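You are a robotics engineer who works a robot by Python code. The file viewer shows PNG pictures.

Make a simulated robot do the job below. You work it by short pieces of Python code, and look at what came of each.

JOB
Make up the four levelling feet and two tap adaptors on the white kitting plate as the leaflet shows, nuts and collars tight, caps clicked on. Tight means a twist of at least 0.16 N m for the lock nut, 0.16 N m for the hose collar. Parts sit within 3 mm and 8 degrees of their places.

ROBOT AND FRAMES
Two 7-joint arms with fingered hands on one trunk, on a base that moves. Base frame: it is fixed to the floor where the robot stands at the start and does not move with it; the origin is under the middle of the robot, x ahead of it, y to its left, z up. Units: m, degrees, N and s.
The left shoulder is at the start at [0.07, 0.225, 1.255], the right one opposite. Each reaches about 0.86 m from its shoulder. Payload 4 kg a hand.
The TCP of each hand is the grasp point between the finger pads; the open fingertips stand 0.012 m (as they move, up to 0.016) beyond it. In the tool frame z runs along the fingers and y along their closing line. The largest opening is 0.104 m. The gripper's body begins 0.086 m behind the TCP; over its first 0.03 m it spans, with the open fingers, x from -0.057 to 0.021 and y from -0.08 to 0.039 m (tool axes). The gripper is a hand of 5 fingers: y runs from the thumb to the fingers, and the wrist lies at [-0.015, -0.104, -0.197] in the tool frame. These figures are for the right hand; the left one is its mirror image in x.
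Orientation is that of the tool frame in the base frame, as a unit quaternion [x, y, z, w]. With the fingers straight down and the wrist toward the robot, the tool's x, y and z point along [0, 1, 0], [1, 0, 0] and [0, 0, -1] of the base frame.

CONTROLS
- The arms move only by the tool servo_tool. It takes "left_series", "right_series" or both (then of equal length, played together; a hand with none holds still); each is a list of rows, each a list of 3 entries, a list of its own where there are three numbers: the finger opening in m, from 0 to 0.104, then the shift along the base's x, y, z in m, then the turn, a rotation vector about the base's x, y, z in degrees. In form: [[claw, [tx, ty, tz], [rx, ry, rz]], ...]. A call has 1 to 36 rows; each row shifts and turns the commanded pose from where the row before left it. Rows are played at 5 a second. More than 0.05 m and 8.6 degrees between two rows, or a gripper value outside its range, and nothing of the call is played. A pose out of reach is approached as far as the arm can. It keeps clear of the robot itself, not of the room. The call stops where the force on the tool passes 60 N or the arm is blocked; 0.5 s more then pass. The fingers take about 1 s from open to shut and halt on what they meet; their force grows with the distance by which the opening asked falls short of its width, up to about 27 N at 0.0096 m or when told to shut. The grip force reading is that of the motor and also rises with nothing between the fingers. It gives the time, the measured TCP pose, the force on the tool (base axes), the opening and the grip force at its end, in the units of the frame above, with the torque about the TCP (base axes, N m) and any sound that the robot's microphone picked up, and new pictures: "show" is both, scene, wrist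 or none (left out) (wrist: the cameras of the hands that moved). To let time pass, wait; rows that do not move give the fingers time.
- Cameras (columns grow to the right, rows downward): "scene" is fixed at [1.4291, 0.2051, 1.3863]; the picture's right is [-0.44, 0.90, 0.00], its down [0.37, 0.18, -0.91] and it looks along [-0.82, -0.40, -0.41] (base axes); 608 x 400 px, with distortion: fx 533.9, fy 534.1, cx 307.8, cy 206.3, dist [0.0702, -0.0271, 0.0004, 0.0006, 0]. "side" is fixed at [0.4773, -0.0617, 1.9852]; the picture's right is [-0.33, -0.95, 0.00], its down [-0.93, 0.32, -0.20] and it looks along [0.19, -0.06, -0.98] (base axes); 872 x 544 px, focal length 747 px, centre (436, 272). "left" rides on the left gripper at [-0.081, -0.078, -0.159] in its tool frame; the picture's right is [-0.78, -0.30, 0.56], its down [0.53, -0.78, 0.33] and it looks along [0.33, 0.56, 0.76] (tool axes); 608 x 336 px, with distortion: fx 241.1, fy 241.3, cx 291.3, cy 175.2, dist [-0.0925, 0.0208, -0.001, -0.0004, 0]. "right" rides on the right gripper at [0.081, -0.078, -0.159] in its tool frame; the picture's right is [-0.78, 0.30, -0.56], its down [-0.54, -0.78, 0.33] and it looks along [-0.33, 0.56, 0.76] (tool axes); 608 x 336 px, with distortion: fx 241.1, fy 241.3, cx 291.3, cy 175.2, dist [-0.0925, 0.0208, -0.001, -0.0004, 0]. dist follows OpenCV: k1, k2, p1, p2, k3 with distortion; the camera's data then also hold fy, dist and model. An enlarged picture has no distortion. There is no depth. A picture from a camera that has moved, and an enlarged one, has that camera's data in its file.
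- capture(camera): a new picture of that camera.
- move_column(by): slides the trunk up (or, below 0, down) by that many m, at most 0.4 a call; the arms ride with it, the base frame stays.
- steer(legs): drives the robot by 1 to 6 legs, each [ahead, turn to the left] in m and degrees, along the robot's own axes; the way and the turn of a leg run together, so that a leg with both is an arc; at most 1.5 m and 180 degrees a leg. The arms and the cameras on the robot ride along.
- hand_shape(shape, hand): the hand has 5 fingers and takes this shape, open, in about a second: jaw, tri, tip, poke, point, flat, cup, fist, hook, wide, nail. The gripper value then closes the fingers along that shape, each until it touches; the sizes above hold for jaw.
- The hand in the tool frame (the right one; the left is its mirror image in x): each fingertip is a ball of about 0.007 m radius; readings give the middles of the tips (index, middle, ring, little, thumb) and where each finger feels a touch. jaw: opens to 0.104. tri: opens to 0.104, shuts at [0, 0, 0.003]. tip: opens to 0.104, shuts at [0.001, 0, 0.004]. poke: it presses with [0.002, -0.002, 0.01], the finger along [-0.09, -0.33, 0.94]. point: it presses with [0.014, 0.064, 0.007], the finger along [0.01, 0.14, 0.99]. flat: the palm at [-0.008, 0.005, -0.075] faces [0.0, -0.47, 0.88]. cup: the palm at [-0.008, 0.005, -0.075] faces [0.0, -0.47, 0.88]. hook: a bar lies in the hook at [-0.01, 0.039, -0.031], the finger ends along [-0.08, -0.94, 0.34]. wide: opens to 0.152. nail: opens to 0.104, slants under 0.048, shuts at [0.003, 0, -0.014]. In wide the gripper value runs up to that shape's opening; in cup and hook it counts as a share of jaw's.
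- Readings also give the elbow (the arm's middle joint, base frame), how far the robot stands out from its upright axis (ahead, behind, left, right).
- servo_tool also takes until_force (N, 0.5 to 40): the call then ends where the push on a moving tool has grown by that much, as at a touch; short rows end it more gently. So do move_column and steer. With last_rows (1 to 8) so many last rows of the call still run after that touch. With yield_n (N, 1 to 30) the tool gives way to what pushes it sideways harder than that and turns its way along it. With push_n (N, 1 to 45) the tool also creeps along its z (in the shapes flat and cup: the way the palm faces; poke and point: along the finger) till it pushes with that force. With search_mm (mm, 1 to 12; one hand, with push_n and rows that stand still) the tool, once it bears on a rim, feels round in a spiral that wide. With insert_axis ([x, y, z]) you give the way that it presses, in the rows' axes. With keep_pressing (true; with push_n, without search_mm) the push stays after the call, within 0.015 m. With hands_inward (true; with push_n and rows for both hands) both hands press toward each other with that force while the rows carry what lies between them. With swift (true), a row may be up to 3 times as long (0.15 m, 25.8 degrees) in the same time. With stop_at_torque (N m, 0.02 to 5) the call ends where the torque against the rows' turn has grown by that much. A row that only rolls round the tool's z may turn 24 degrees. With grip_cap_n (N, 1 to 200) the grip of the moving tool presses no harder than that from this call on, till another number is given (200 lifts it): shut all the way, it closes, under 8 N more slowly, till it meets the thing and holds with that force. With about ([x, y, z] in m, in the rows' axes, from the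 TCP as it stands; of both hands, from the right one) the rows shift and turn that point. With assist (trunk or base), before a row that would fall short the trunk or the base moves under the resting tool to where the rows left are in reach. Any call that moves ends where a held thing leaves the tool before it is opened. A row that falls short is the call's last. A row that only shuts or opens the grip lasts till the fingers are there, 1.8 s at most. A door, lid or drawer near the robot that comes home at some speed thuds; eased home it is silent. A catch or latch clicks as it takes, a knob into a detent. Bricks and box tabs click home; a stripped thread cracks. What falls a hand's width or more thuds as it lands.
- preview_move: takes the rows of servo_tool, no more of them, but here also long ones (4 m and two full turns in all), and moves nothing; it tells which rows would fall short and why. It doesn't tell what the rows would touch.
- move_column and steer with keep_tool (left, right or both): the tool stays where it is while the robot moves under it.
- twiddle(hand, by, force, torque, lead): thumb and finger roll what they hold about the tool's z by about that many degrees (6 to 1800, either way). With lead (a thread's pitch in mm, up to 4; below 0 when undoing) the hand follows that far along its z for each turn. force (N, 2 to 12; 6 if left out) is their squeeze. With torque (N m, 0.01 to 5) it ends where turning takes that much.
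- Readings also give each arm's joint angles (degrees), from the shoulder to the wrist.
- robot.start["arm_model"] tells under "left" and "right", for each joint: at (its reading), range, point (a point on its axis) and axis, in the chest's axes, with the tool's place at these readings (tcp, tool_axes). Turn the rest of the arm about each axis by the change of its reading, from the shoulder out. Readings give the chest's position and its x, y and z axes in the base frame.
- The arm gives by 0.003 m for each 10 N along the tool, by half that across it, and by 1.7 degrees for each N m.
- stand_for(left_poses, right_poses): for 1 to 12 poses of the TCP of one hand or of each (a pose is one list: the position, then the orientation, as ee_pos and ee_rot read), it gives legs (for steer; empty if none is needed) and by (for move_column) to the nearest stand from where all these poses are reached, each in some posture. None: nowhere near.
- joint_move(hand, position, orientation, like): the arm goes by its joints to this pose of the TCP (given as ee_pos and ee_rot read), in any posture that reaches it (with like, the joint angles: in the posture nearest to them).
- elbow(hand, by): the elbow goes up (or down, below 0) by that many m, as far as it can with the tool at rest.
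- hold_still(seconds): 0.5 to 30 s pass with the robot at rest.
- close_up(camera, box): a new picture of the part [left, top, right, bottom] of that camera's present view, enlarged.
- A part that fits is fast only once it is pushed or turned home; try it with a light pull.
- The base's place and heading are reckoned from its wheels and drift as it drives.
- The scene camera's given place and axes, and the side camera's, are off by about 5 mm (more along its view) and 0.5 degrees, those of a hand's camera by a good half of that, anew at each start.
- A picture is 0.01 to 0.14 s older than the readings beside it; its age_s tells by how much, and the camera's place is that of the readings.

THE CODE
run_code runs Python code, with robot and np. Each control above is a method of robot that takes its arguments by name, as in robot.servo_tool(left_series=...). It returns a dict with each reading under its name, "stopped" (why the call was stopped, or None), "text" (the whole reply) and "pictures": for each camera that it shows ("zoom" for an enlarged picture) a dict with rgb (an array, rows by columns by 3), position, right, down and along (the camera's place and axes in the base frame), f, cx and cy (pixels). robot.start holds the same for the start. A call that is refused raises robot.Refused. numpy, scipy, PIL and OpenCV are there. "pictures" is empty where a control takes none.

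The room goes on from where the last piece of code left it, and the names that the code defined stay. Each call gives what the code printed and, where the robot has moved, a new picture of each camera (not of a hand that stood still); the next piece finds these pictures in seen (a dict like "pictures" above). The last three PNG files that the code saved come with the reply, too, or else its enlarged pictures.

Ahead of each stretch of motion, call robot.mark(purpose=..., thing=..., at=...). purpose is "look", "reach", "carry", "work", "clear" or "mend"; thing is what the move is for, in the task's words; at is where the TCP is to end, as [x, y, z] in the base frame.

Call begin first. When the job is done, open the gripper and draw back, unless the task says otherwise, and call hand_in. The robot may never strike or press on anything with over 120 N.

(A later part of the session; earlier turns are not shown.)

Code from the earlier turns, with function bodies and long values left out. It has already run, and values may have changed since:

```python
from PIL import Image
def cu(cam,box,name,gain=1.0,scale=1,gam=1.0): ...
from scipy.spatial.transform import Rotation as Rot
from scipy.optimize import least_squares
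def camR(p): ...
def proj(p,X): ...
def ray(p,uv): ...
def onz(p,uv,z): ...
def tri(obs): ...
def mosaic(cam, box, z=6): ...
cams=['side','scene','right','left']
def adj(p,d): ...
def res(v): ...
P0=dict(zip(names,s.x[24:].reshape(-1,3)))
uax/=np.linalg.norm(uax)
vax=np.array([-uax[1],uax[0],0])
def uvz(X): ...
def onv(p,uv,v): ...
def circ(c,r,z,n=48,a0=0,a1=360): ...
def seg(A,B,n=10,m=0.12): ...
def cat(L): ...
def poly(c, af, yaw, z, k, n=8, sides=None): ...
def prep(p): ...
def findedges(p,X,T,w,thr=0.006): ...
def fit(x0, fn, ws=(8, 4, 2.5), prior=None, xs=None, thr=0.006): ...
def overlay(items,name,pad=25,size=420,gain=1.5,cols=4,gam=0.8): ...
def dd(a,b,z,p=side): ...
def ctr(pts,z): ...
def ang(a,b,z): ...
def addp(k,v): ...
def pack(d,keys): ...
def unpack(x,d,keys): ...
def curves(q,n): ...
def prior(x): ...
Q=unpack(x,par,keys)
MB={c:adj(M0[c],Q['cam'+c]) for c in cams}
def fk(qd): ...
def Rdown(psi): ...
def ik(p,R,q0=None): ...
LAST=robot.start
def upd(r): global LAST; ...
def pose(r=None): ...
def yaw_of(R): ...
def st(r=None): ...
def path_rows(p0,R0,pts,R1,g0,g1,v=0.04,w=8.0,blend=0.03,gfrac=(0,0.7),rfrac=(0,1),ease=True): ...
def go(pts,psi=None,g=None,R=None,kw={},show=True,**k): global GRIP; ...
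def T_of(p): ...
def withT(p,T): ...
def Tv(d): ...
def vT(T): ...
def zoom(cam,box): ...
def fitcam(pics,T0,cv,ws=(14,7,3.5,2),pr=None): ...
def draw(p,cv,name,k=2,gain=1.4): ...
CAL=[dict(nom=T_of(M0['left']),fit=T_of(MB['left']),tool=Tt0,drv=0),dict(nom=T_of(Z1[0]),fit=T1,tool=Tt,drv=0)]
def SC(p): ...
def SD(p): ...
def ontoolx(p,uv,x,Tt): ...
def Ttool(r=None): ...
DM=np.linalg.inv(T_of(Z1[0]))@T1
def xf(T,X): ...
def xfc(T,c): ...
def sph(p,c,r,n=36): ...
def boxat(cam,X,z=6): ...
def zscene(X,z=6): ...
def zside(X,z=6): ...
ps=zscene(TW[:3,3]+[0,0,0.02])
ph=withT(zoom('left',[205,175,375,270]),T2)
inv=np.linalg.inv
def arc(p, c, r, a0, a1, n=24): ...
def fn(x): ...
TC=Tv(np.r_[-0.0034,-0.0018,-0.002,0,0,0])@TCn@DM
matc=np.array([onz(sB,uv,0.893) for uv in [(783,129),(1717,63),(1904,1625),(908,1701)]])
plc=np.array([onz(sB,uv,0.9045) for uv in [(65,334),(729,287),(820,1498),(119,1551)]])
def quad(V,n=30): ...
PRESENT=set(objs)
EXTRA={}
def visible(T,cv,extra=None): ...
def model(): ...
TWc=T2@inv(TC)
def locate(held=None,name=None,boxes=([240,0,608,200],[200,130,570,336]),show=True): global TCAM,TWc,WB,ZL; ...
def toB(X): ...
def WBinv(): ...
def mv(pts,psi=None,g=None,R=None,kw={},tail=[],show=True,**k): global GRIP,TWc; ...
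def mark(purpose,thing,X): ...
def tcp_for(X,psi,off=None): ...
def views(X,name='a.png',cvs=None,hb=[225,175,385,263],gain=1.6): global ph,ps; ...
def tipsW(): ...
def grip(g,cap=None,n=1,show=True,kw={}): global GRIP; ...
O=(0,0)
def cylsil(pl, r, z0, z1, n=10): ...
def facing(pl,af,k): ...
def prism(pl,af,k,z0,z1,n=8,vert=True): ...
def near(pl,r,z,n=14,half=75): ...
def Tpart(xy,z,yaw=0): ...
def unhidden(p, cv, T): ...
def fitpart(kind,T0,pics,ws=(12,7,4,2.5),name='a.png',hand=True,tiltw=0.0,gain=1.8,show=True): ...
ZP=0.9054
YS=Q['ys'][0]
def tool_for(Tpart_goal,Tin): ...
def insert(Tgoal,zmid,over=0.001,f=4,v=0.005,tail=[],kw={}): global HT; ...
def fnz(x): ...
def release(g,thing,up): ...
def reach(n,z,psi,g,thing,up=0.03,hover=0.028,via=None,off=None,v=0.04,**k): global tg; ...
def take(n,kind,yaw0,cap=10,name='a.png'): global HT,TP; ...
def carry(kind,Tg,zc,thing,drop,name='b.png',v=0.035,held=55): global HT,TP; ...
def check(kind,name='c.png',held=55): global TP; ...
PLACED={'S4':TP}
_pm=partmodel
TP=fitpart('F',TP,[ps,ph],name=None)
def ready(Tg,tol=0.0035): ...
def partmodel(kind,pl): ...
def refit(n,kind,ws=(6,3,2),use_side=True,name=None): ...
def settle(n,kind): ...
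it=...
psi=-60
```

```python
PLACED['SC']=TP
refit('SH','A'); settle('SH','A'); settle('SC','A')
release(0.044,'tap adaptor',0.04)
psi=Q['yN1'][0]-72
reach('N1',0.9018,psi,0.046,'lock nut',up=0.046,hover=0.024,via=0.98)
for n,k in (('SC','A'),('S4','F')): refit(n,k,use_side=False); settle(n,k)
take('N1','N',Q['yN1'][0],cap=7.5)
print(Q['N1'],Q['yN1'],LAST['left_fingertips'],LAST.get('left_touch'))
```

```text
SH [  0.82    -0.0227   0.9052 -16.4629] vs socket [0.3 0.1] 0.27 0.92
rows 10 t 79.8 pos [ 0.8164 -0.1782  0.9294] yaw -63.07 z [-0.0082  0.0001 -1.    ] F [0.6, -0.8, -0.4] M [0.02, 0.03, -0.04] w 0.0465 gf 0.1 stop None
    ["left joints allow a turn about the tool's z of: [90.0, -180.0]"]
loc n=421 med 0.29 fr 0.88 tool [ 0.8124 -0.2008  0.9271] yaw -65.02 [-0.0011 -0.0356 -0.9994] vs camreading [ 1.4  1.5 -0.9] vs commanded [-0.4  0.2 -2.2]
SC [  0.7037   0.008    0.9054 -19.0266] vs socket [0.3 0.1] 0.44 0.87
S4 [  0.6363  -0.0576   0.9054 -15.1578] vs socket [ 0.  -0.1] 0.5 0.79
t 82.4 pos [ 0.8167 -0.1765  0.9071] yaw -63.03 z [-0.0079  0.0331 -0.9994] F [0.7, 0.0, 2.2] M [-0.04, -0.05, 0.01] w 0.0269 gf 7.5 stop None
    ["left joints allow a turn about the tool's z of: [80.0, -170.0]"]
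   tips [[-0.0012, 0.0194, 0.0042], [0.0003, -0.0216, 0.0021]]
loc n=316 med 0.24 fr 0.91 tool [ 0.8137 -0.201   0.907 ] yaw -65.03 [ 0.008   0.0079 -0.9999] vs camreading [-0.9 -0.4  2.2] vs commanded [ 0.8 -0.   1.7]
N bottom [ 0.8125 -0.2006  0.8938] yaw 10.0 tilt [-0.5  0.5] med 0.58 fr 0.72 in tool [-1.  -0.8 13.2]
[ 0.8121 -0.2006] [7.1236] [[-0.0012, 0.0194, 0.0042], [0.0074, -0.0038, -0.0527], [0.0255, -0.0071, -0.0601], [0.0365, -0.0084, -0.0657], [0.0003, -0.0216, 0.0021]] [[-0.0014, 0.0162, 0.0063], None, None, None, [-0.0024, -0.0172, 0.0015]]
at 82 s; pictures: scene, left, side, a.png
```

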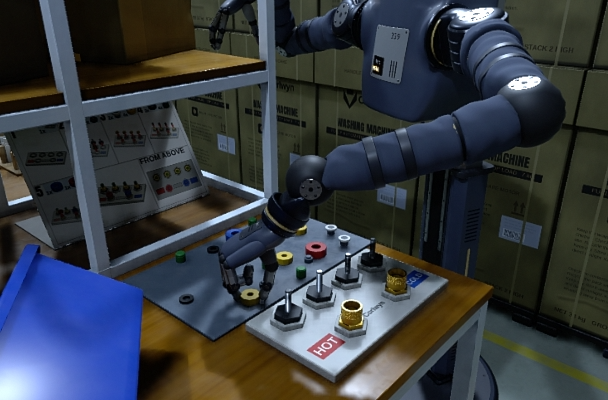

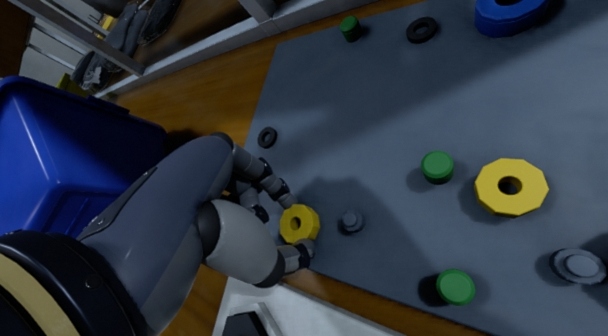

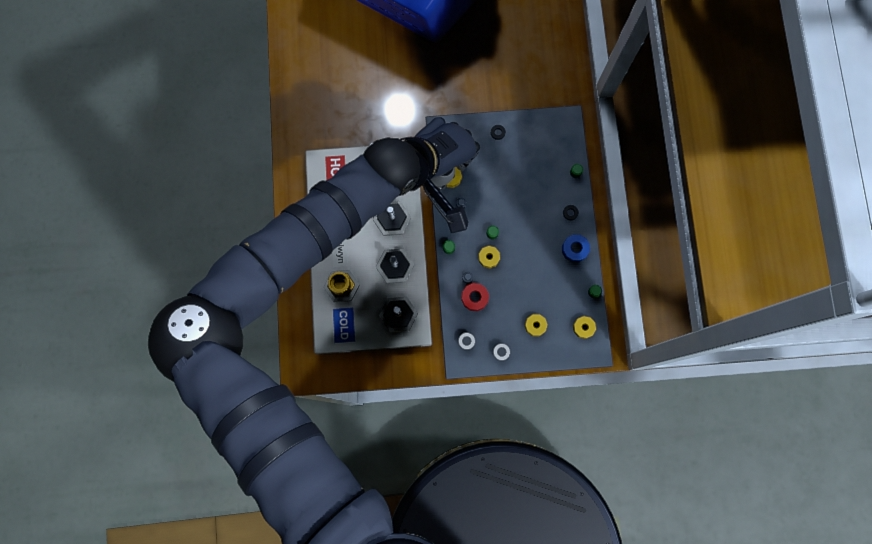

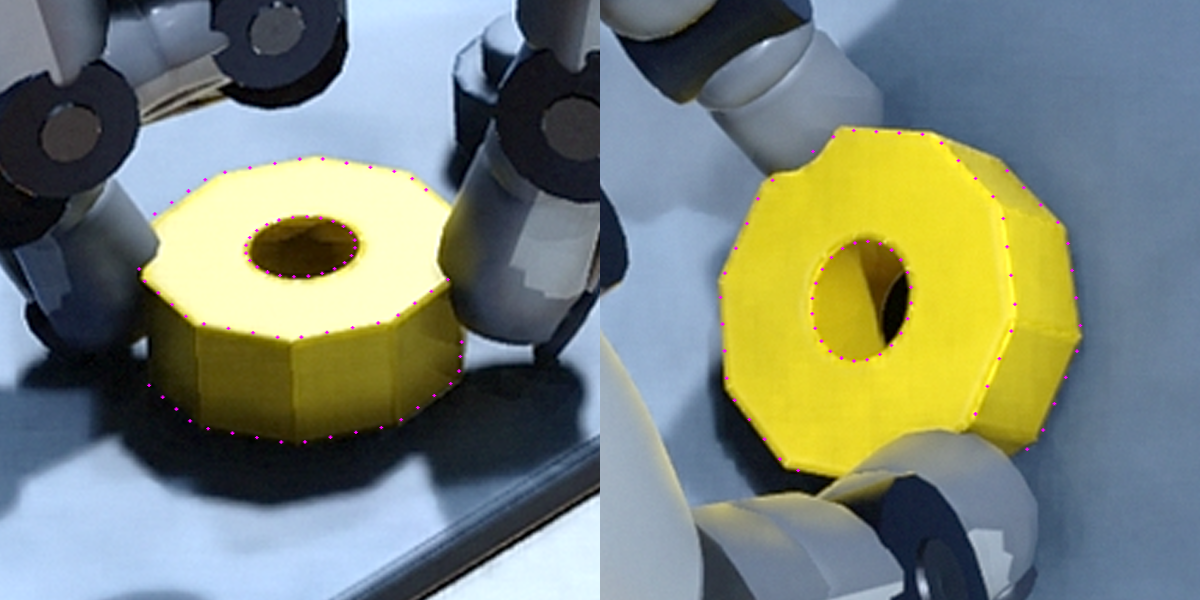

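```python
good=[c for c in CAL[2:-2]]
def resWB(x):
    W=Tv(x[:6]); Dm=Tv(x[6:12]); W2=Tv(x[12:18]); o=[]
    for c in good:
        e=inv(c['fit']@inv(TC))@(W@c['nom']@Dm@inv(TC)); v=vT(e); o.append(np.r_[v[:3]*1000,v[3:]*300])
    return np.concatenate(o+[(x[6:12]-vT(DM))*30,x[12:]])
s=least_squares(resWB,np.r_[0,0,0,0,0,-0.034,vT(DM),np.zeros(6)],loss='soft_l1'); WB0=Tv(s.x[:6]); DM0=Tv(s.x[6:12]); print(s.x[:12],np.degrees(s.x[5]))
E=s.fun[:-12].reshape(-1,6); print('cam reading noise mm, deg',E[:,:3].std(0),np.degrees(E[:,3:].std(0)/300))
def resW2(x):
    o=[]
    for c in good:
        v=vT(inv(c['fit']@inv(TC))@Tv(x[:6])@c['tool']@Tv(x[6:])); o.append(np.r_[v[:3]*1000,v[3:]*300])
    return np.concatenate(o+[x[6:]*30])
s2=least_squares(resW2,np.r_[0,0,0,0,0,-0.034,np.zeros(6)],loss='soft_l1'); E2=s2.fun[:-6].reshape(-1,6); print(s2.x,'tool reading noise',E2[:,:3].std(0),np.degrees(E2[:,3:].std(0)/300))
WBt,DT=Tv(s2.x[:6]),Tv(s2.x[6:])
print(np.corrcoef(E.T,E2.T)[:6,6:].diagonal())
print(np.c_[np.array([(c['fit']@inv(TC))[:3,3] for c in good]),E[:,:3],E2[:,:3]].round(2))
# extra static edges, fitted on the start pictures
def uvp(u,v,z): return uax*u+vax*v+[0,0,z]
def fitline(A,B,pics=('side','scene','right','left'),n=40,ws=(5,3,2),zfix=None):
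    A=np.array(A);B=np.array(B); nr=np.cross(B-A,[0,0,1.]); nr/=np.linalg.norm(nr)
    def L(x): return A+nr*x[0]+[0,0,x[2]],B+nr*x[1]+[0,0,x[2]]
    x,med,fr=fit(np.zeros(3),lambda x:[(MB[c],seg(*L(x),n,0.03)) for c in pics],ws=ws,xs=[1e-3]*3,prior=lambda x:x*[100,100,300]); print((x*1000).round(1),round(med,2),round(fr,2)); return L(x)
ML=[fitline(matc[i],matc[(i+1)%4]) for i in range(4)]
PLL=[fitline(plc[i],plc[(i+1)%4]) for i in range(4)]
def fng(x): return [(MB[c],cat([circ(x[:2],x[4],x[5],20),circ(x[2:4],x[4],x[5],20)])) for c in cams]
xg,med,fr=fit(np.r_[P0['G1'][:2]+[0,.0007],P0['G2'][:2]+[0,.0007],.0046,.9044],fng,ws=(4,2),xs=[1e-3]*6); print(xg,med,fr)
```

```text
[ 0.0032  0.003  -0.006   0.0019 -0.0014 -0.0319 -0.0005 -0.0033 -0.0005  0.0006  0.0009 -0.001 ] -1.8301649288354345
cam reading noise mm, deg [0.5389 0.5085 0.5916] [0.1552 0.0877 0.0619]
[ 0.0014  0.0012 -0.0052  0.002   0.0012 -0.0293  0.0001 -0.0012 -0.0049 -0.0017 -0.0009  0.0036] tool reading noise [0.7195 0.6041 0.7193] [0.1583 0.1083 0.0793]
[0.1425 0.2473 0.3047 0.8532 0.5999 0.4798]
[[ 0.65 -0.07  1.05  0.1   0.44  1.14  0.66  0.62  0.97]
 [ 0.64 -0.27  0.97 -0.02 -0.67 -0.42  1.24 -0.18 -0.43]
 [ 0.64 -0.27  0.94  0.32 -0.22 -0.4  -0.46 -1.05 -0.01]
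 [ 0.64 -0.27  0.94  0.45 -0.16 -0.48 -0.38 -1.09  0.01]
 [ 0.63 -0.06  0.97 -0.7   0.42  0.55  0.22  0.89  0.58]
 [ 0.64 -0.06  0.95 -0.25  0.32 -0.97 -0.11 -0.01  0.24]
 [ 0.76 -0.25  0.96  0.02  0.1   0.39 -0.1   0.51 -0.58]
 [ 0.76 -0.25  0.94 -0.8   0.09  1.12 -0.44 -0.36 -0.14]
 [ 0.7  -0.08  0.97 -0.15 -0.22  0.87 -1.    0.57  0.28]
 [ 0.71 -0.08  0.95 -0.84  0.89  0.    0.88  0.15 -0.33]
 [ 0.71 -0.08  0.96 -0.36 -0.14 -0.34  0.26 -0.1   0.07]
 [ 0.7  -0.08  0.95  0.26 -0.09  0.55  0.42 -0.28  0.49]
 [ 0.81 -0.34  0.96 -0.49 -0.09 -0.05  1.27 -0.73  0.1 ]
 [ 0.81 -0.33  0.94  0.04 -0.44  0.28 -0.12 -0.13  0.54]
 [ 0.78 -0.09  0.96 -0.28  0.1   0.23 -1.27  0.38  0.4 ]
 [ 0.78 -0.09  0.95  0.1   0.09  0.13 -0.01  0.95 -1.59]
 [ 0.86 -0.24  0.96  0.68 -0.92 -0.59  0.06  0.01  0.36]
 [ 0.86 -0.24  0.94 -0.33 -1.02  1.11  0.14 -0.93  0.37]
 [ 0.85 -0.11  0.96  0.92  0.04  0.15 -0.07  0.15  0.45]
 [ 0.85 -0.11  0.95 -0.47  1.25 -0.92 -0.07 -0.38  0.26]
 [ 0.74 -0.19  0.95  0.3   0.49 -0.51 -0.   -0.24  0.61]
 [ 0.74 -0.19  0.93  1.2  -0.58 -0.78  0.21 -0.15 -1.11]
 [ 0.82 -0.02  0.95 -0.21  0.8  -0.66 -0.86  0.47 -1.72]
 [ 0.82 -0.02  0.94 -1.04 -0.03 -0.08 -1.38  1.52 -1.94]
 [ 0.75 -0.34  0.95  0.85  0.25  0.08  1.02 -0.71 -0.35]
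 [ 0.75 -0.34  0.93  0.25 -0.38 -0.34  1.31  0.25 -0.51]
 [ 0.7   0.01  0.95  0.07  0.29  0.1  -0.22  0.26  0.31]
 [ 0.7   0.01  0.94  0.53 -0.44  0.32 -1.06 -0.18  0.16]]
[-0.6 -0.8 -0.5] 0.11 0.98
[-0.3 -1.  -0.4] 0.2 0.87
[-0.4 -0.4 -0.4] 0.28 0.92
[-0.4  0.  -0.6] 0.17 0.96
[-0.5 -0.5 -0.2] 0.28 0.99
[-0.1 -0.1 -1.3] 0.08 0.99
[ 0.1 -0.6 -0.9] 0.46 0.82
[-0.3 -0.6 -0.3] 0.17 0.97
[ 0.7674 -0.2011  0.6568 -0.172   0.0045  0.9046] 0.38258792441230005 0.8819444444444444
at 82 s; pictures: none, as the robot has not moved
```

```python
EXTRA['mat']=cat([seg(a,b,40,0.03) for a,b in ML]); EXTRA['plate']=cat([seg(a,b,30,0.04) for a,b in PLL[1:3]])
EXTRA['G']=cat([circ(xg[:2],xg[4],xg[5],20),circ(xg[2:4],xg[4],xg[5],20)])
RWB=Rot.from_euler('z',-1.85,degrees=True).as_matrix()
BX=([200,130,570,336],[250,20,608,218])
def locate(held=None,name=None,boxes=None,show=True):
    global TWc,ZL,TCAM
    ZL=[zoom('left',b) for b in BX]; nom=T_of(ZL[0]); Ta=WB0@nom@DM0@inv(TC); Tb=WBt@Ttool()@DT
    T0=Ta@Tv(vT(inv(Ta)@Tb)*0.35)
    ex=None if held is None else (np.array([300,225]),held)
    cv=visible(T0@TC,model(),ex)
    def fn(d): T=T0@Tv(d)@TC; return [(withT(p,T),cv) for p in ZL]
    sg=np.r_[[0.0006]*3,[np.radians(0.15)]*3]
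    d,med,fr=fit(np.zeros(6),fn,ws=(4.5,3,2),xs=sg,prior=lambda d:np.tile(d/sg*0.25,20))
    T=T0@Tv(d); dp=T[:3,3]-TWc[:3,3]; TWc=T; TCAM=T@TC
    CAL.append(dict(nom=nom,fit=TCAM,tool=Ttool(),drv=1))
    if show: print('loc n=%d med %.2f fr %.2f'%(len(cv[0]),med,fr),'tool',TWc[:3,3],'yaw %.2f'%yaw_of(TWc[:3,:3]),TWc[:3,2],'vs reading',(d[:3]*1000).round(1),np.degrees(d[3:]).round(2),'vs commanded',(dp*1000).round(1))
    if name: Image.fromarray(np.vstack([draw(withT(p,TCAM),cv,None) for p in ZL])).save(name)
    return TWc
locate(held=40,name='b.png'); views(TP[:3,3],name=None)
TP=fitpart('N',TP,[ps,ph]); HT=inv(TWc)@TP; print(np.degrees(vT(HT@Tv([0,0,0,np.pi,0,0]))[3:]), HT[:3,2])
```

```text
loc n=408 med 0.13 fr 0.97 tool [ 0.8137 -0.201   0.9054] yaw -65.01 [-0.007   0.0336 -0.9994] vs reading [-0.2  0.7 -0.3] [ 0.04 -0.04  0.08] vs commanded [ 0.  -0.  -1.6]
N bottom [ 0.8117 -0.2003  0.8933] yaw 9.4 tilt [ 0.4 -0.2] med 0.34 fr 0.91 in tool [-1.6 -1.  12.1]
[-1.6292 -0.4692 15.6301] [ 0.0119 -0.027  -0.9996]
at 82 s; pictures: b.png, a.png
```

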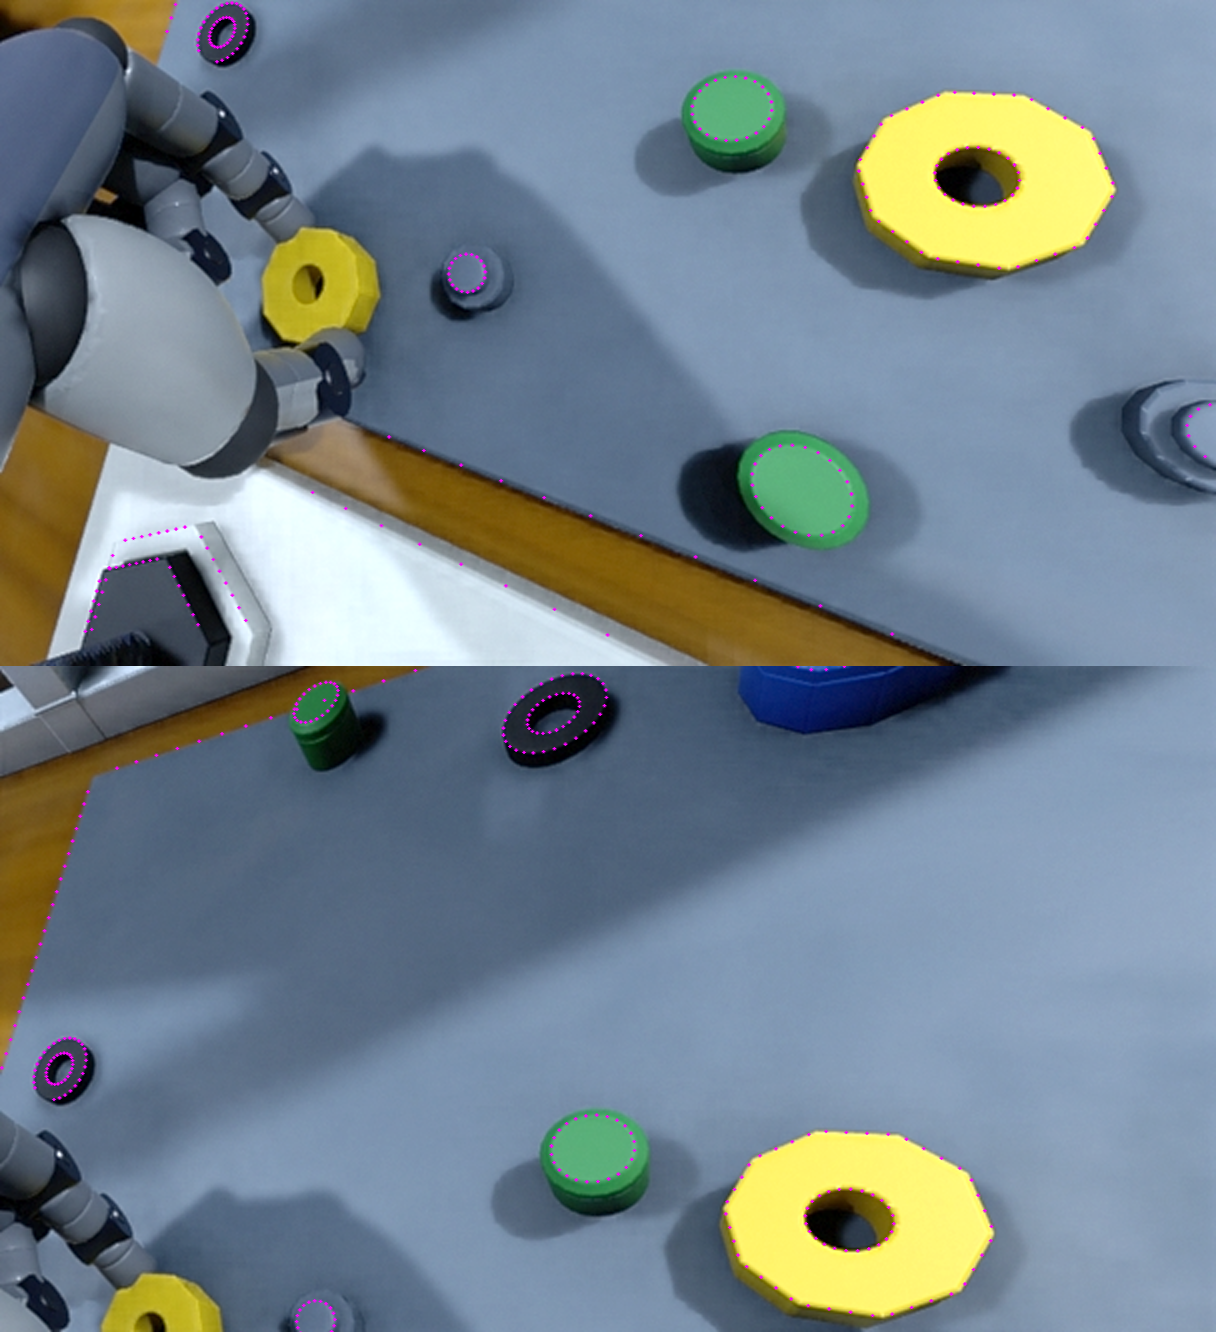

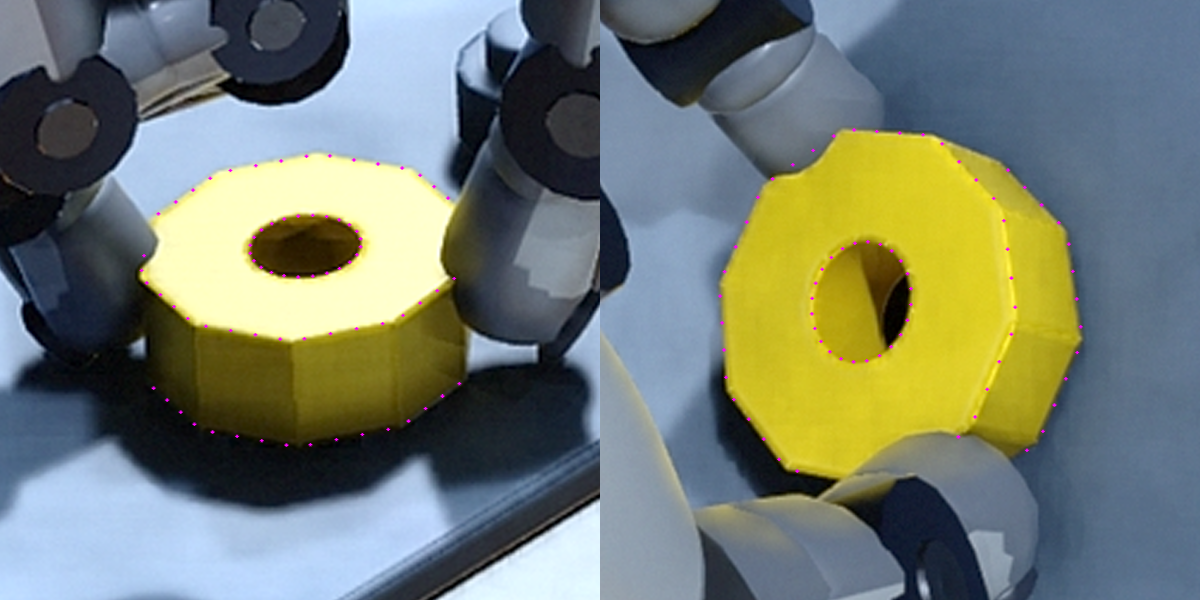

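```python
def yawp(T): return np.degrees(np.arctan2(T[1,0],T[0,0]))
def goal(xy,z,psi):
    T=Tpart(xy,z,0); G=tool_for(T,HT); return Tpart(xy,z,psi-yaw_of(G[:3,:3]))
def pxy(n): return PLACED[n][:2,3]
ZS=ZP+0.052
carry('N',goal(pxy('S1'),ZS+0.005,-60),0.968,'lock nut',0.03,held=40); print(HT[:3,2],LAST['left_fingertips'],LAST.get('left_touch'))
```

```text
rows 7 t 84.9 pos [ 0.8482 -0.0889  0.9765] yaw -58.05 z [-0.0074  0.0332 -0.9994] F [0.0, -0.5, -0.4] M [0.03, 0.0, 0.02] w 0.0264 gf 7.7 stop None
    ["left joints allow a turn about the tool's z of: [90.0, -190.0]"]
loc n=731 med 0.17 fr 0.94 tool [ 0.847  -0.1133  0.9748] yaw -59.85 [-0.0085  0.0343 -0.9994] vs reading [ 0.4 -0.2  0.1] [ 0.11 -0.03  0.03] vs commanded [-0.3 -0.1  0.3]
N bottom [ 0.8451 -0.1127  0.9627] yaw 15.4 tilt [ 0.8 -0.4] med 0.34 fr 0.90 in tool [-1.4 -1.  12.1]
   off mm [-0.3  0.   0.3]
[ 0.0179 -0.0204 -0.9996] [[-0.0002, 0.0184, 0.0039], [0.0077, -0.0023, -0.0591], [0.0244, -0.0059, -0.0645], [0.0367, -0.0064, -0.0705], [0.0003, -0.0216, 0.0021]] [[-0.0001, 0.0145, 0.0039], None, None, None, [-0.0022, -0.0159, 0.0015]]
at 85 s; pictures: scene, left, side, b.png
```

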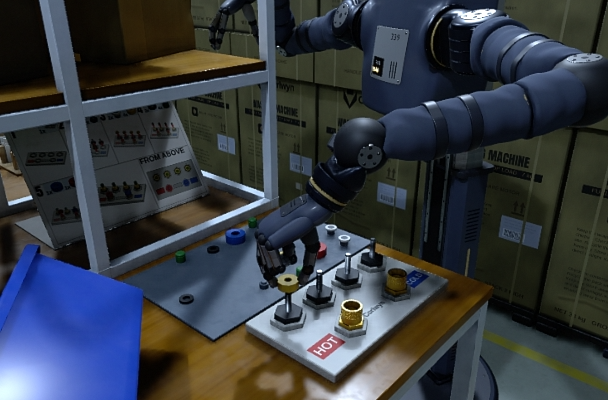

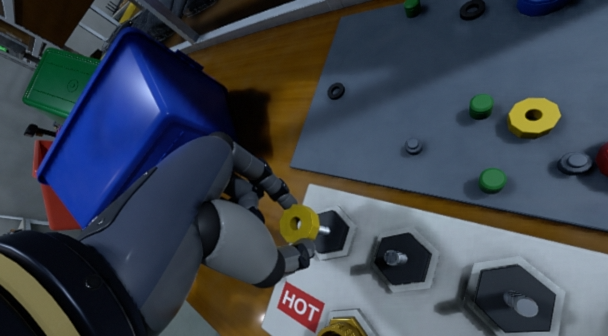

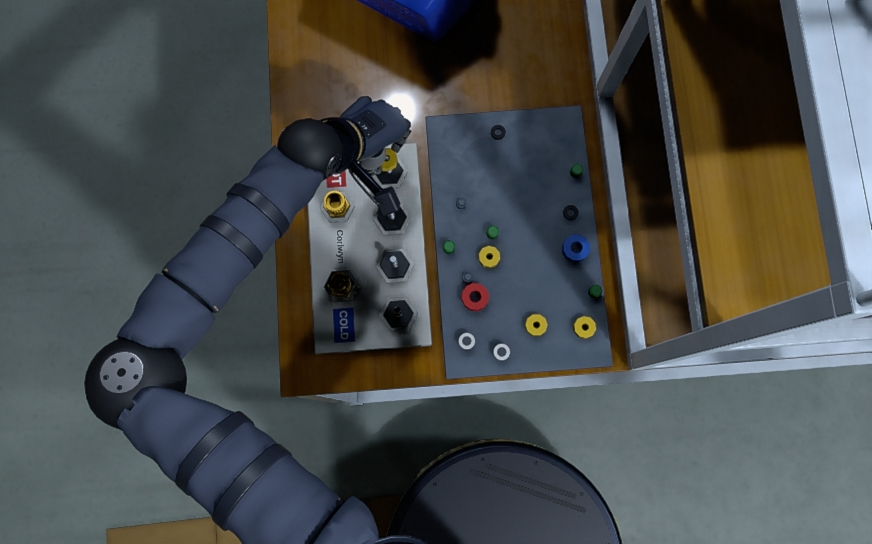

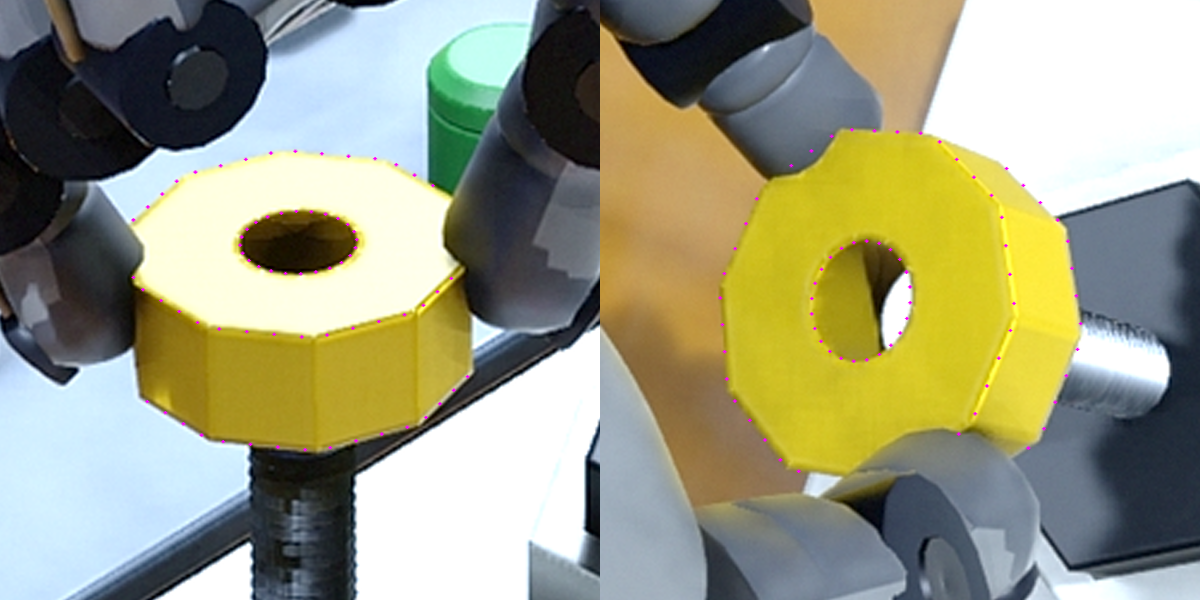

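```python
ZH=ZP+0.0157
insert(Tpart(pxy('S1'),ZH+0.001,yawp(TP)),ZS+0.002,over=0,f=3,v=0.003)
check('N',held=40); print(pxy('S1'),'bottom above hex',TP[2,3]-ZH,LAST['left_fingertips'],LAST.get('left_touch'))
```

```text
rows 14 t 88.4 pos [ 0.8479 -0.0884  0.9409] yaw -57.94 z [ 0.014   0.0311 -0.9994] F [-0.3, 0.1, 0.3] M [0.0, -0.01, 0.0] w 0.0261 gf 7.8 stop stopped in row 14 (left hand): the force on the tool changed by as much as was asked; the commanded pose now lies on the row's line, as far along as the tool got
    ["left joints allow a turn about the tool's z of: [90.0, -190.0]", "stopped in row 14 (left hand): the force on the tool changed by as much as was asked; the commanded pose now lies on the row's line, as far along as the tool got"]
loc n=547 med 0.14 fr 0.94 tool [ 0.8473 -0.1127  0.939 ] yaw -59.89 [ 0.0109  0.0291 -0.9995] vs reading [-0.1  0.3 -0.2] [ 0.03 -0.03  0.06] vs commanded [ 0.6  0.  -0.2]
N bottom [ 0.8458 -0.1124  0.9273] yaw 17.2 tilt [ 0.5 -0.2] med 0.39 fr 0.82 in tool [-1.4 -0.9 11.7]
[ 0.8454 -0.1127] bottom above hex 0.0061530148069353086 [[-0.0002, 0.0184, 0.0039], [0.0077, -0.0023, -0.0591], [0.0252, -0.004, -0.0657], [0.0367, -0.0064, -0.0705], [-0.0013, -0.0223, 0.0028]] [[0.0008, 0.0138, 0.0037], None, None, None, [-0.0008, -0.0161, 0.0034]]
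at 88 s; pictures: scene, left, side, c.png
```

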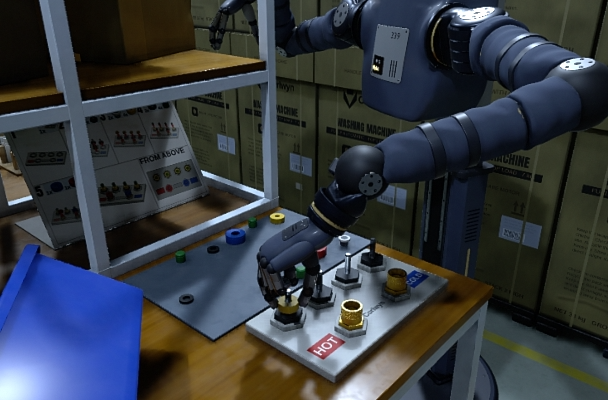

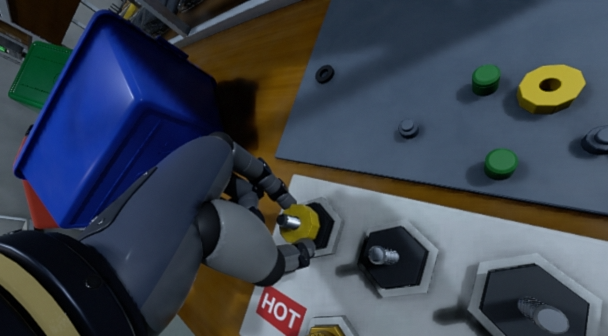

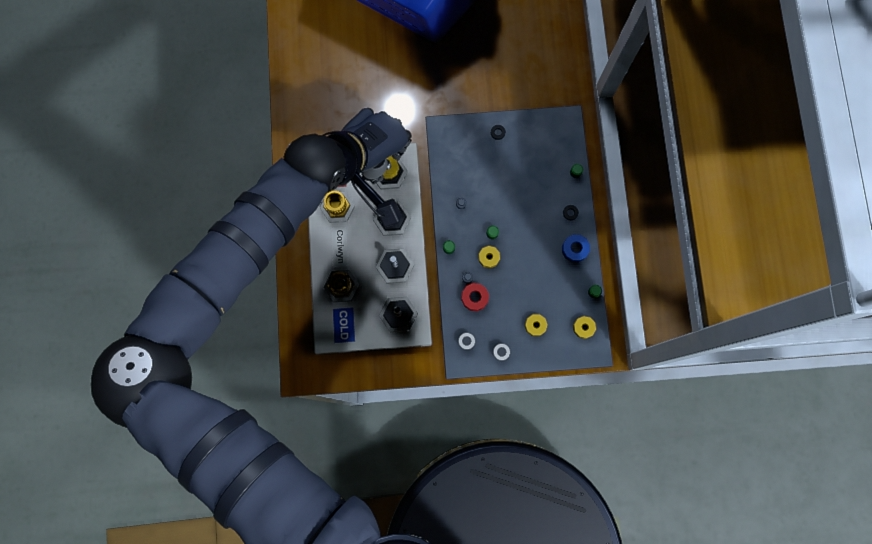

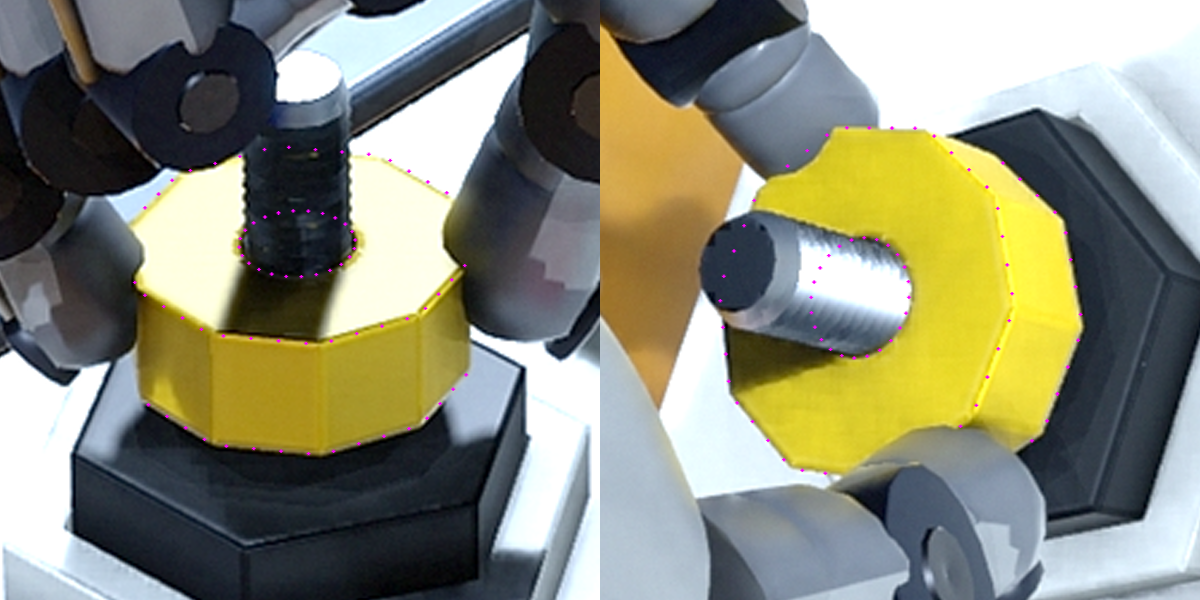

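```python
mark('work','lock nut',TWc[:3,3]-[0,0,0.006])
z0=TP[2,3]
r=upd(robot.twiddle(hand='left',by=360,force=6,torque=0.2,lead=1.5)); st(); print({k:v for k,v in r.items() if not k.startswith(('left_','right_')) and k not in('text','pictures')}); print(r['left_fingertips'])
def nutcheck(n,kind='N',z=None,name='c.png'):
    global TP
    locate(held=40); views(np.r_[pxy(n),TWc[2,3]-0.008],name=None)
    k={'N':36,'K':30}[kind]; best=None
    for dz in (0,-0.0015,0.0015):
        for y in np.arange(0,k,k/6):
            T=Tpart(pxy(n),(TWc[2,3]-HT[2,3] if z is None else z)+dz,y); sc_=0
            for p in (ps,ph):
                c=xfc(T,partmodel(kind,xf(inv(T),p['position']))); e=findedges(p,*c,6,0.01); sc_+=np.sum(e[2]*np.exp(-(np.linalg.norm(e[0]-proj(p,c[0]),axis=1)/3)**2))
            if best is None or sc_>best[0]: best=(sc_,T)
    TP=fitpart(kind,best[1],[ps,ph],ws=(7,4,2.5),name=name)
nutcheck('S1'); print('sank mm',(z0-TP[2,3])*1000,'left',(TP[2,3]-ZH)*1000)
```

```text
t 110.8 pos [ 0.8478 -0.0878  0.9392] yaw -58.05 z [ 0.0102  0.03   -0.9995] F [-0.3, 0.0, 0.2] M [0.01, -0.01, 0.0] w 0.0361 gf 0.1 stop None
    ['fingers rolled: 358.0', 'strokes: 11']
{'stopped': None, 'clock': 110.8, 'trunk travel left (down, up)': [-0.75, 0.19], 'robot x, y, heading': [0.1318, -0.0918, -35.8], 'stands out': [0.626, 0.269, 0.595, 0.62], 'chest position': [0.1441, -0.1045, 1.2576], 'chest axes': [[0.8075, -0.5897, -0.0139], [0.5897, 0.8076, 0.0004], [0.011, -0.0085, 0.9999]], 'fingers rolled': 358.0, 'strokes': 11}
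[[-0.0021, 0.024, 0.0037], [0.0076, -0.0027, -0.0507], [0.0248, -0.006, -0.0604], [0.0356, -0.0069, -0.0659], [0.001, -0.0261, 0.0028]]
loc n=549 med 0.16 fr 0.94 tool [ 0.8472 -0.1124  0.9375] yaw -59.87 [ 0.0105  0.0291 -0.9995] vs reading [ 0.7 -0.2  0.2] [-0.03 -0.07 -0.04] vs commanded [-0.1  0.4 -1.4]
N bottom [ 0.8458 -0.1126  0.9255] yaw 16.3 tilt [ 0.6 -0. ] med 0.32 fr 0.83 in tool [-1.7 -0.3 12. ]
sank mm 1.7598509372436233 left 4.393163869691685
at 111 s; pictures: scene, left, side, c.png
```

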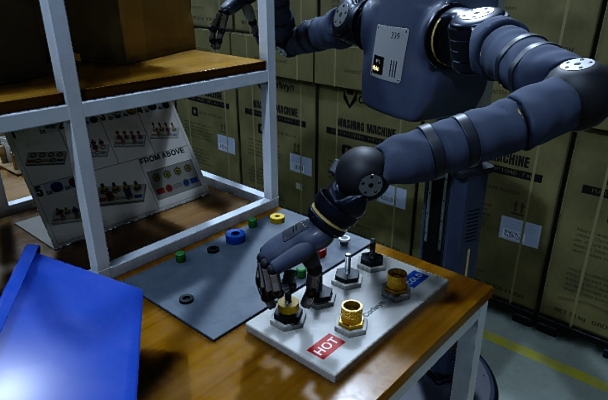

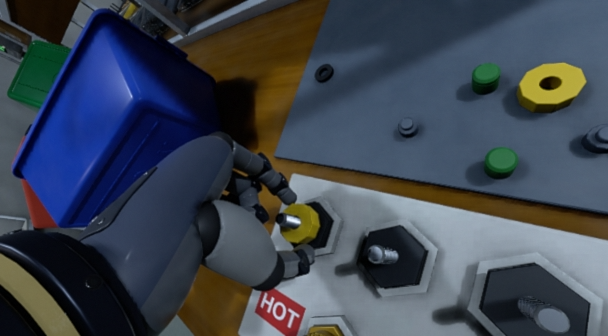

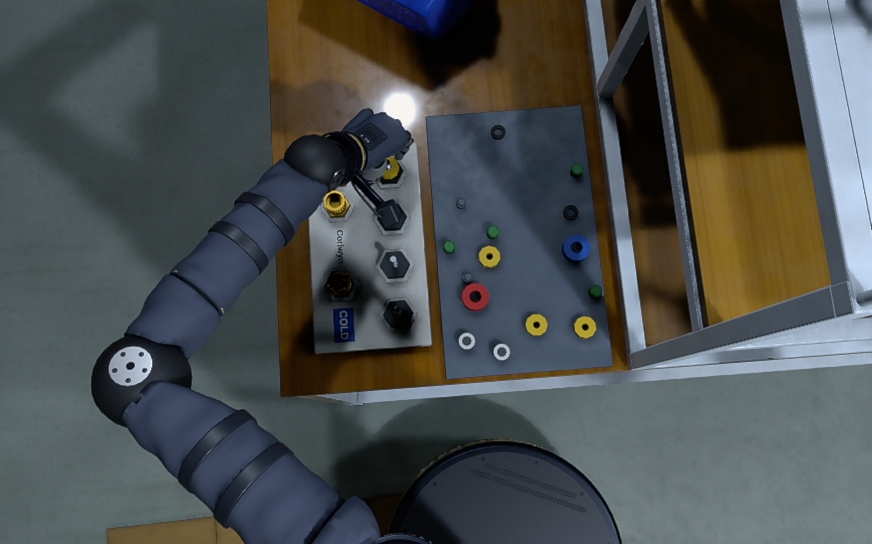

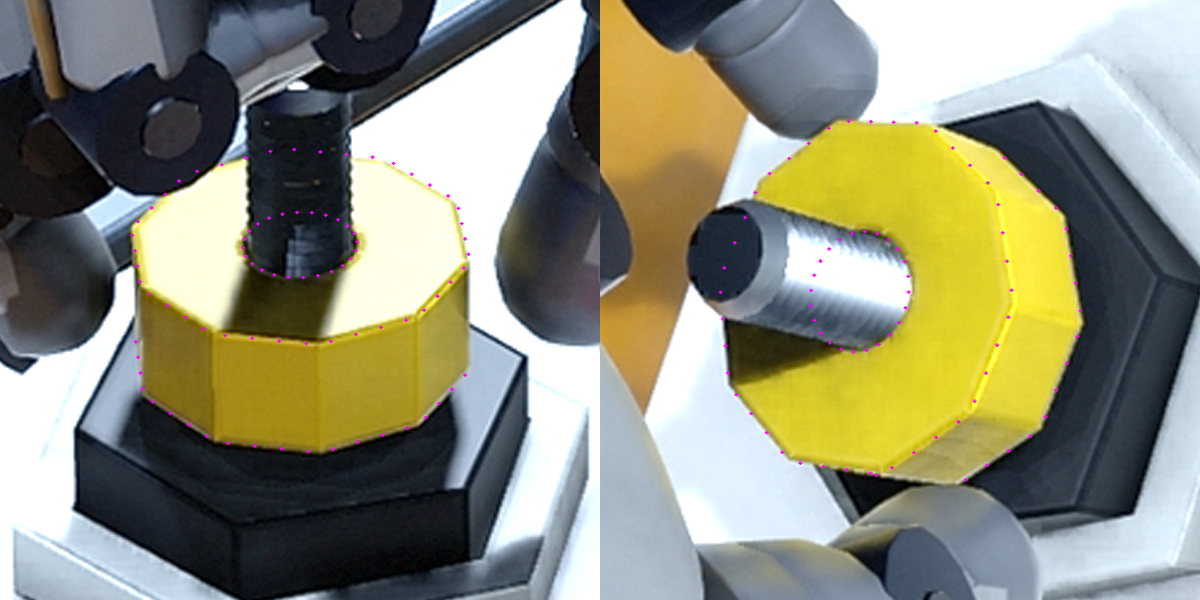

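```python
z0=TP[2,3]
r=upd(robot.twiddle(hand='left',by=1200,force=6,torque=0.22,lead=1.6)); st()
nutcheck('S1'); print('sank mm',(z0-TP[2,3])*1000,'left',(TP[2,3]-ZH)*1000)
```

```text
t 196.3 pos [ 0.8527 -0.0801  0.951 ] yaw 39.52 z [ 0.0063  0.0368 -0.9993] F [-1.3, -0.2, 0.7] M [-0.02, 0.01, 0.0] w 0.0055 gf 9.1 stop the grip shut on nothing
    ['fingers rolled: 1106.0', 'strokes: 30', 'stopped: the grip shut on nothing']
loc n=188 med 0.21 fr 0.94 tool [ 0.8515 -0.1052  0.9492] yaw 37.63 [ 0.0077  0.0382 -0.9992] vs reading [ 0.2 -0.5  0.4] [ 0.01  0.13 -0.02] vs commanded [ 4.2  7.1 11.7]
N bottom [ 0.8445 -0.1127  0.9353] yaw 33.6 tilt [0.6 0.6] med 0.57 fr 0.78 in tool [ -1.9 -10.5  13.6]
sank mm -9.81135693530144 left 14.204520804993127
at 196 s; pictures: scene, left, side, c.png
```

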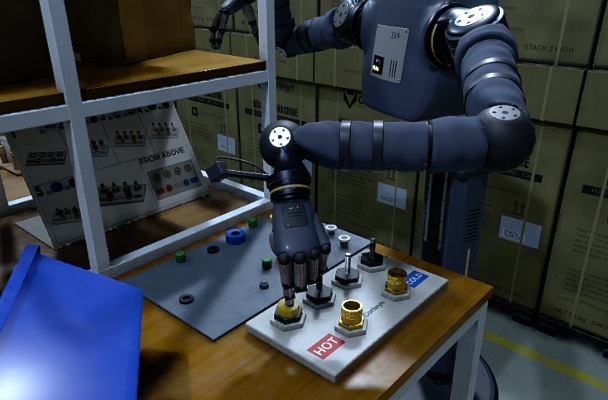

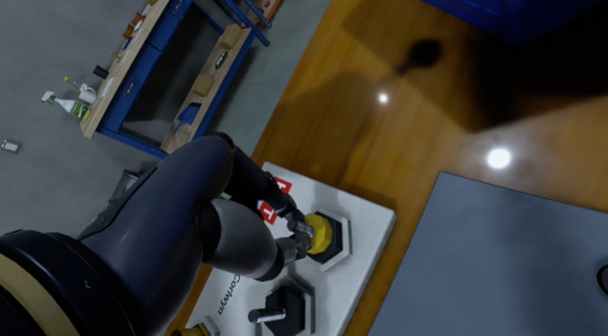

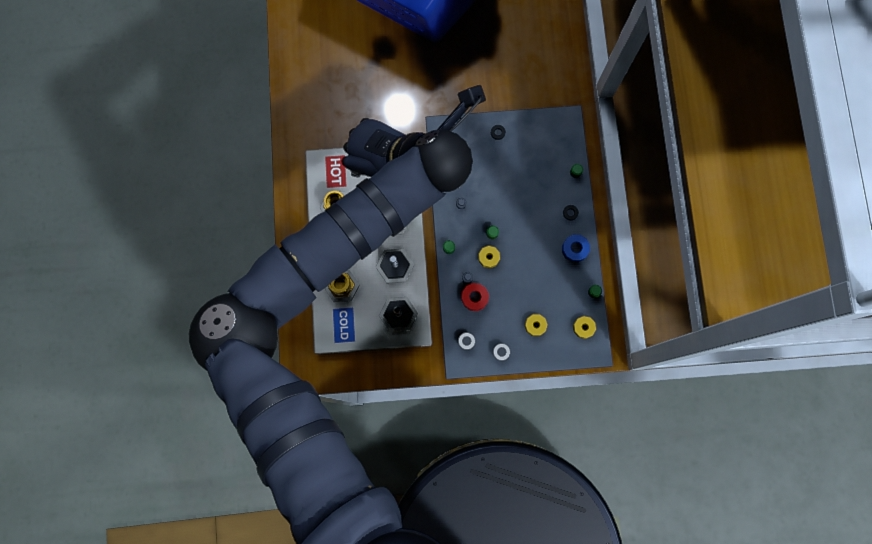

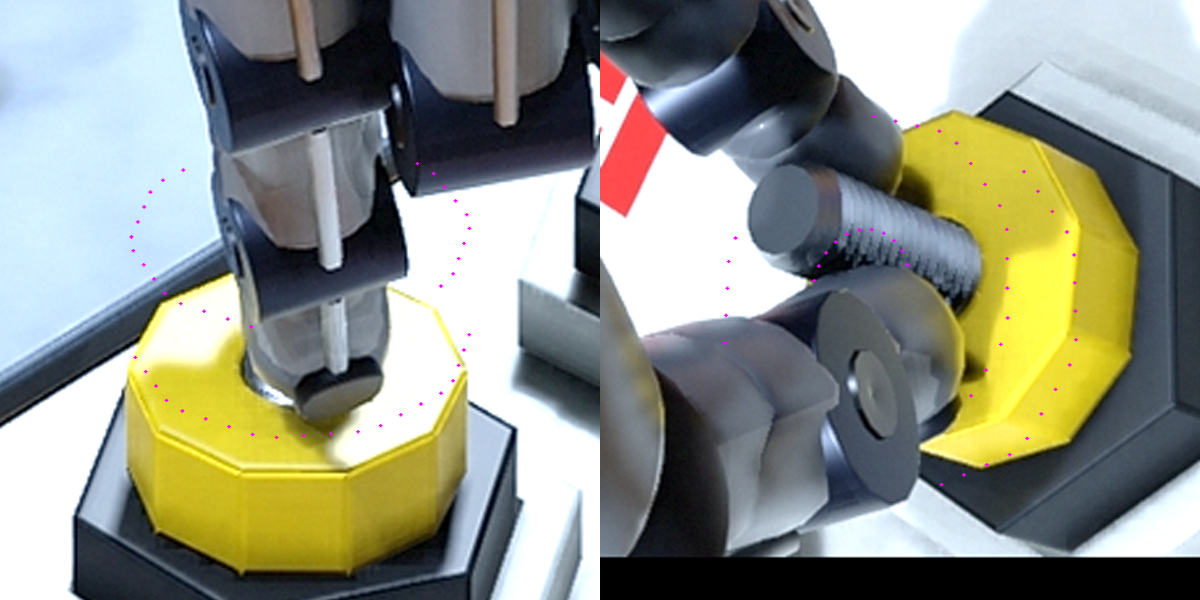

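```python
print(r['text'])
TP=fitpart('N',Tpart(pxy('S1'),ZH+0.0005,33.6),[ps,ph],name='c.png',ws=(16,10,6,3))
print((TP[2,3]-ZH)*1000)
cu('scene',[255,235,415,345],'a.png',1.4,2);
Image.fromarray(draw(withT(zoom('left',[180,130,480,336]),TCAM),model(),None)).save('b.png')
```

```text
clock: 196.3
left_ee_pos: [0.8527, -0.0801, 0.951]
left_ee_rot: [0.426, 0.904, 0.018, -0.005]
left_ft_force: [-1.3, -0.2, 0.7]
left_mean force: [-0.69, -0.24, 0.64]
left_moment: [-0.02, 0.01, 0.0]
left_grip_width: 0.0055
left_finger_force: 9.1
left_shape: tip
left_fingertips: [[-0.0028, 0.0031, 0.0031], [0.0082, -0.0014, -0.059], [0.0252, -0.0053, -0.0647], [0.0374, -0.005, -0.0712], [-0.0005, -0.0152, 0.0027]]
left_touch: [[-0.0017, -0.0014, 0.0031], -, -, -, [-0.0017, -0.0097, 0.003]]
left_joint angles: [60.0, 55.0, -65.9, 91.1, 36.2, -101.1, 104.6]
left_elbow: [0.6184, 0.1501, 1.1596]
right_ee_pos: [0.2167, -0.5981, 1.2037]
right_ee_rot: [0.898, 0.439, 0.002, -0.019]
right_ft_force: [-0.4, 0.0, 0.4]
right_mean force: [0.05, 0.14, -0.03]
right_moment: [-0.05, 0.0, 0.0]
right_grip_width: 0.1037
right_finger_force: 0.1
right_shape: jaw
right_fingertips: [[0.0065, 0.0582, 0.003], [-0.0112, 0.0592, 0.0028], [-0.0283, 0.0596, -0.0002], [-0.0429, 0.0571, -0.0191], [0.0, -0.0588, 0.0031]]
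right_joint angles: [23.1, 72.3, 26.0, 136.6, -93.4, 111.1, -137.9]
right_elbow: [-0.0907, -0.604, 1.1777]
trunk travel left (down, up): [-0.75, 0.19]
robot x, y, heading: [0.1318, -0.0918, -35.8]
stands out: [0.61, 0.269, 0.559, 0.62]
chest position: [0.1436, -0.1046, 1.2576]
chest axes: [[0.8075, -0.5897, -0.0137], [0.5898, 0.8075, 0.0007], [0.0106, -0.0087, 0.9999]]
fingers rolled: 1106.0
strokes: 30
stopped: the grip shut on nothing
N bottom [ 0.8472 -0.1117  0.9229] yaw 27.0 tilt [3.3 1. ] med 0.36 fr 0.86 in tool [-3.2 -8.1 26. ]
1.7942631558147681
at 196 s; pictures: c.png, a.png, b.png
```

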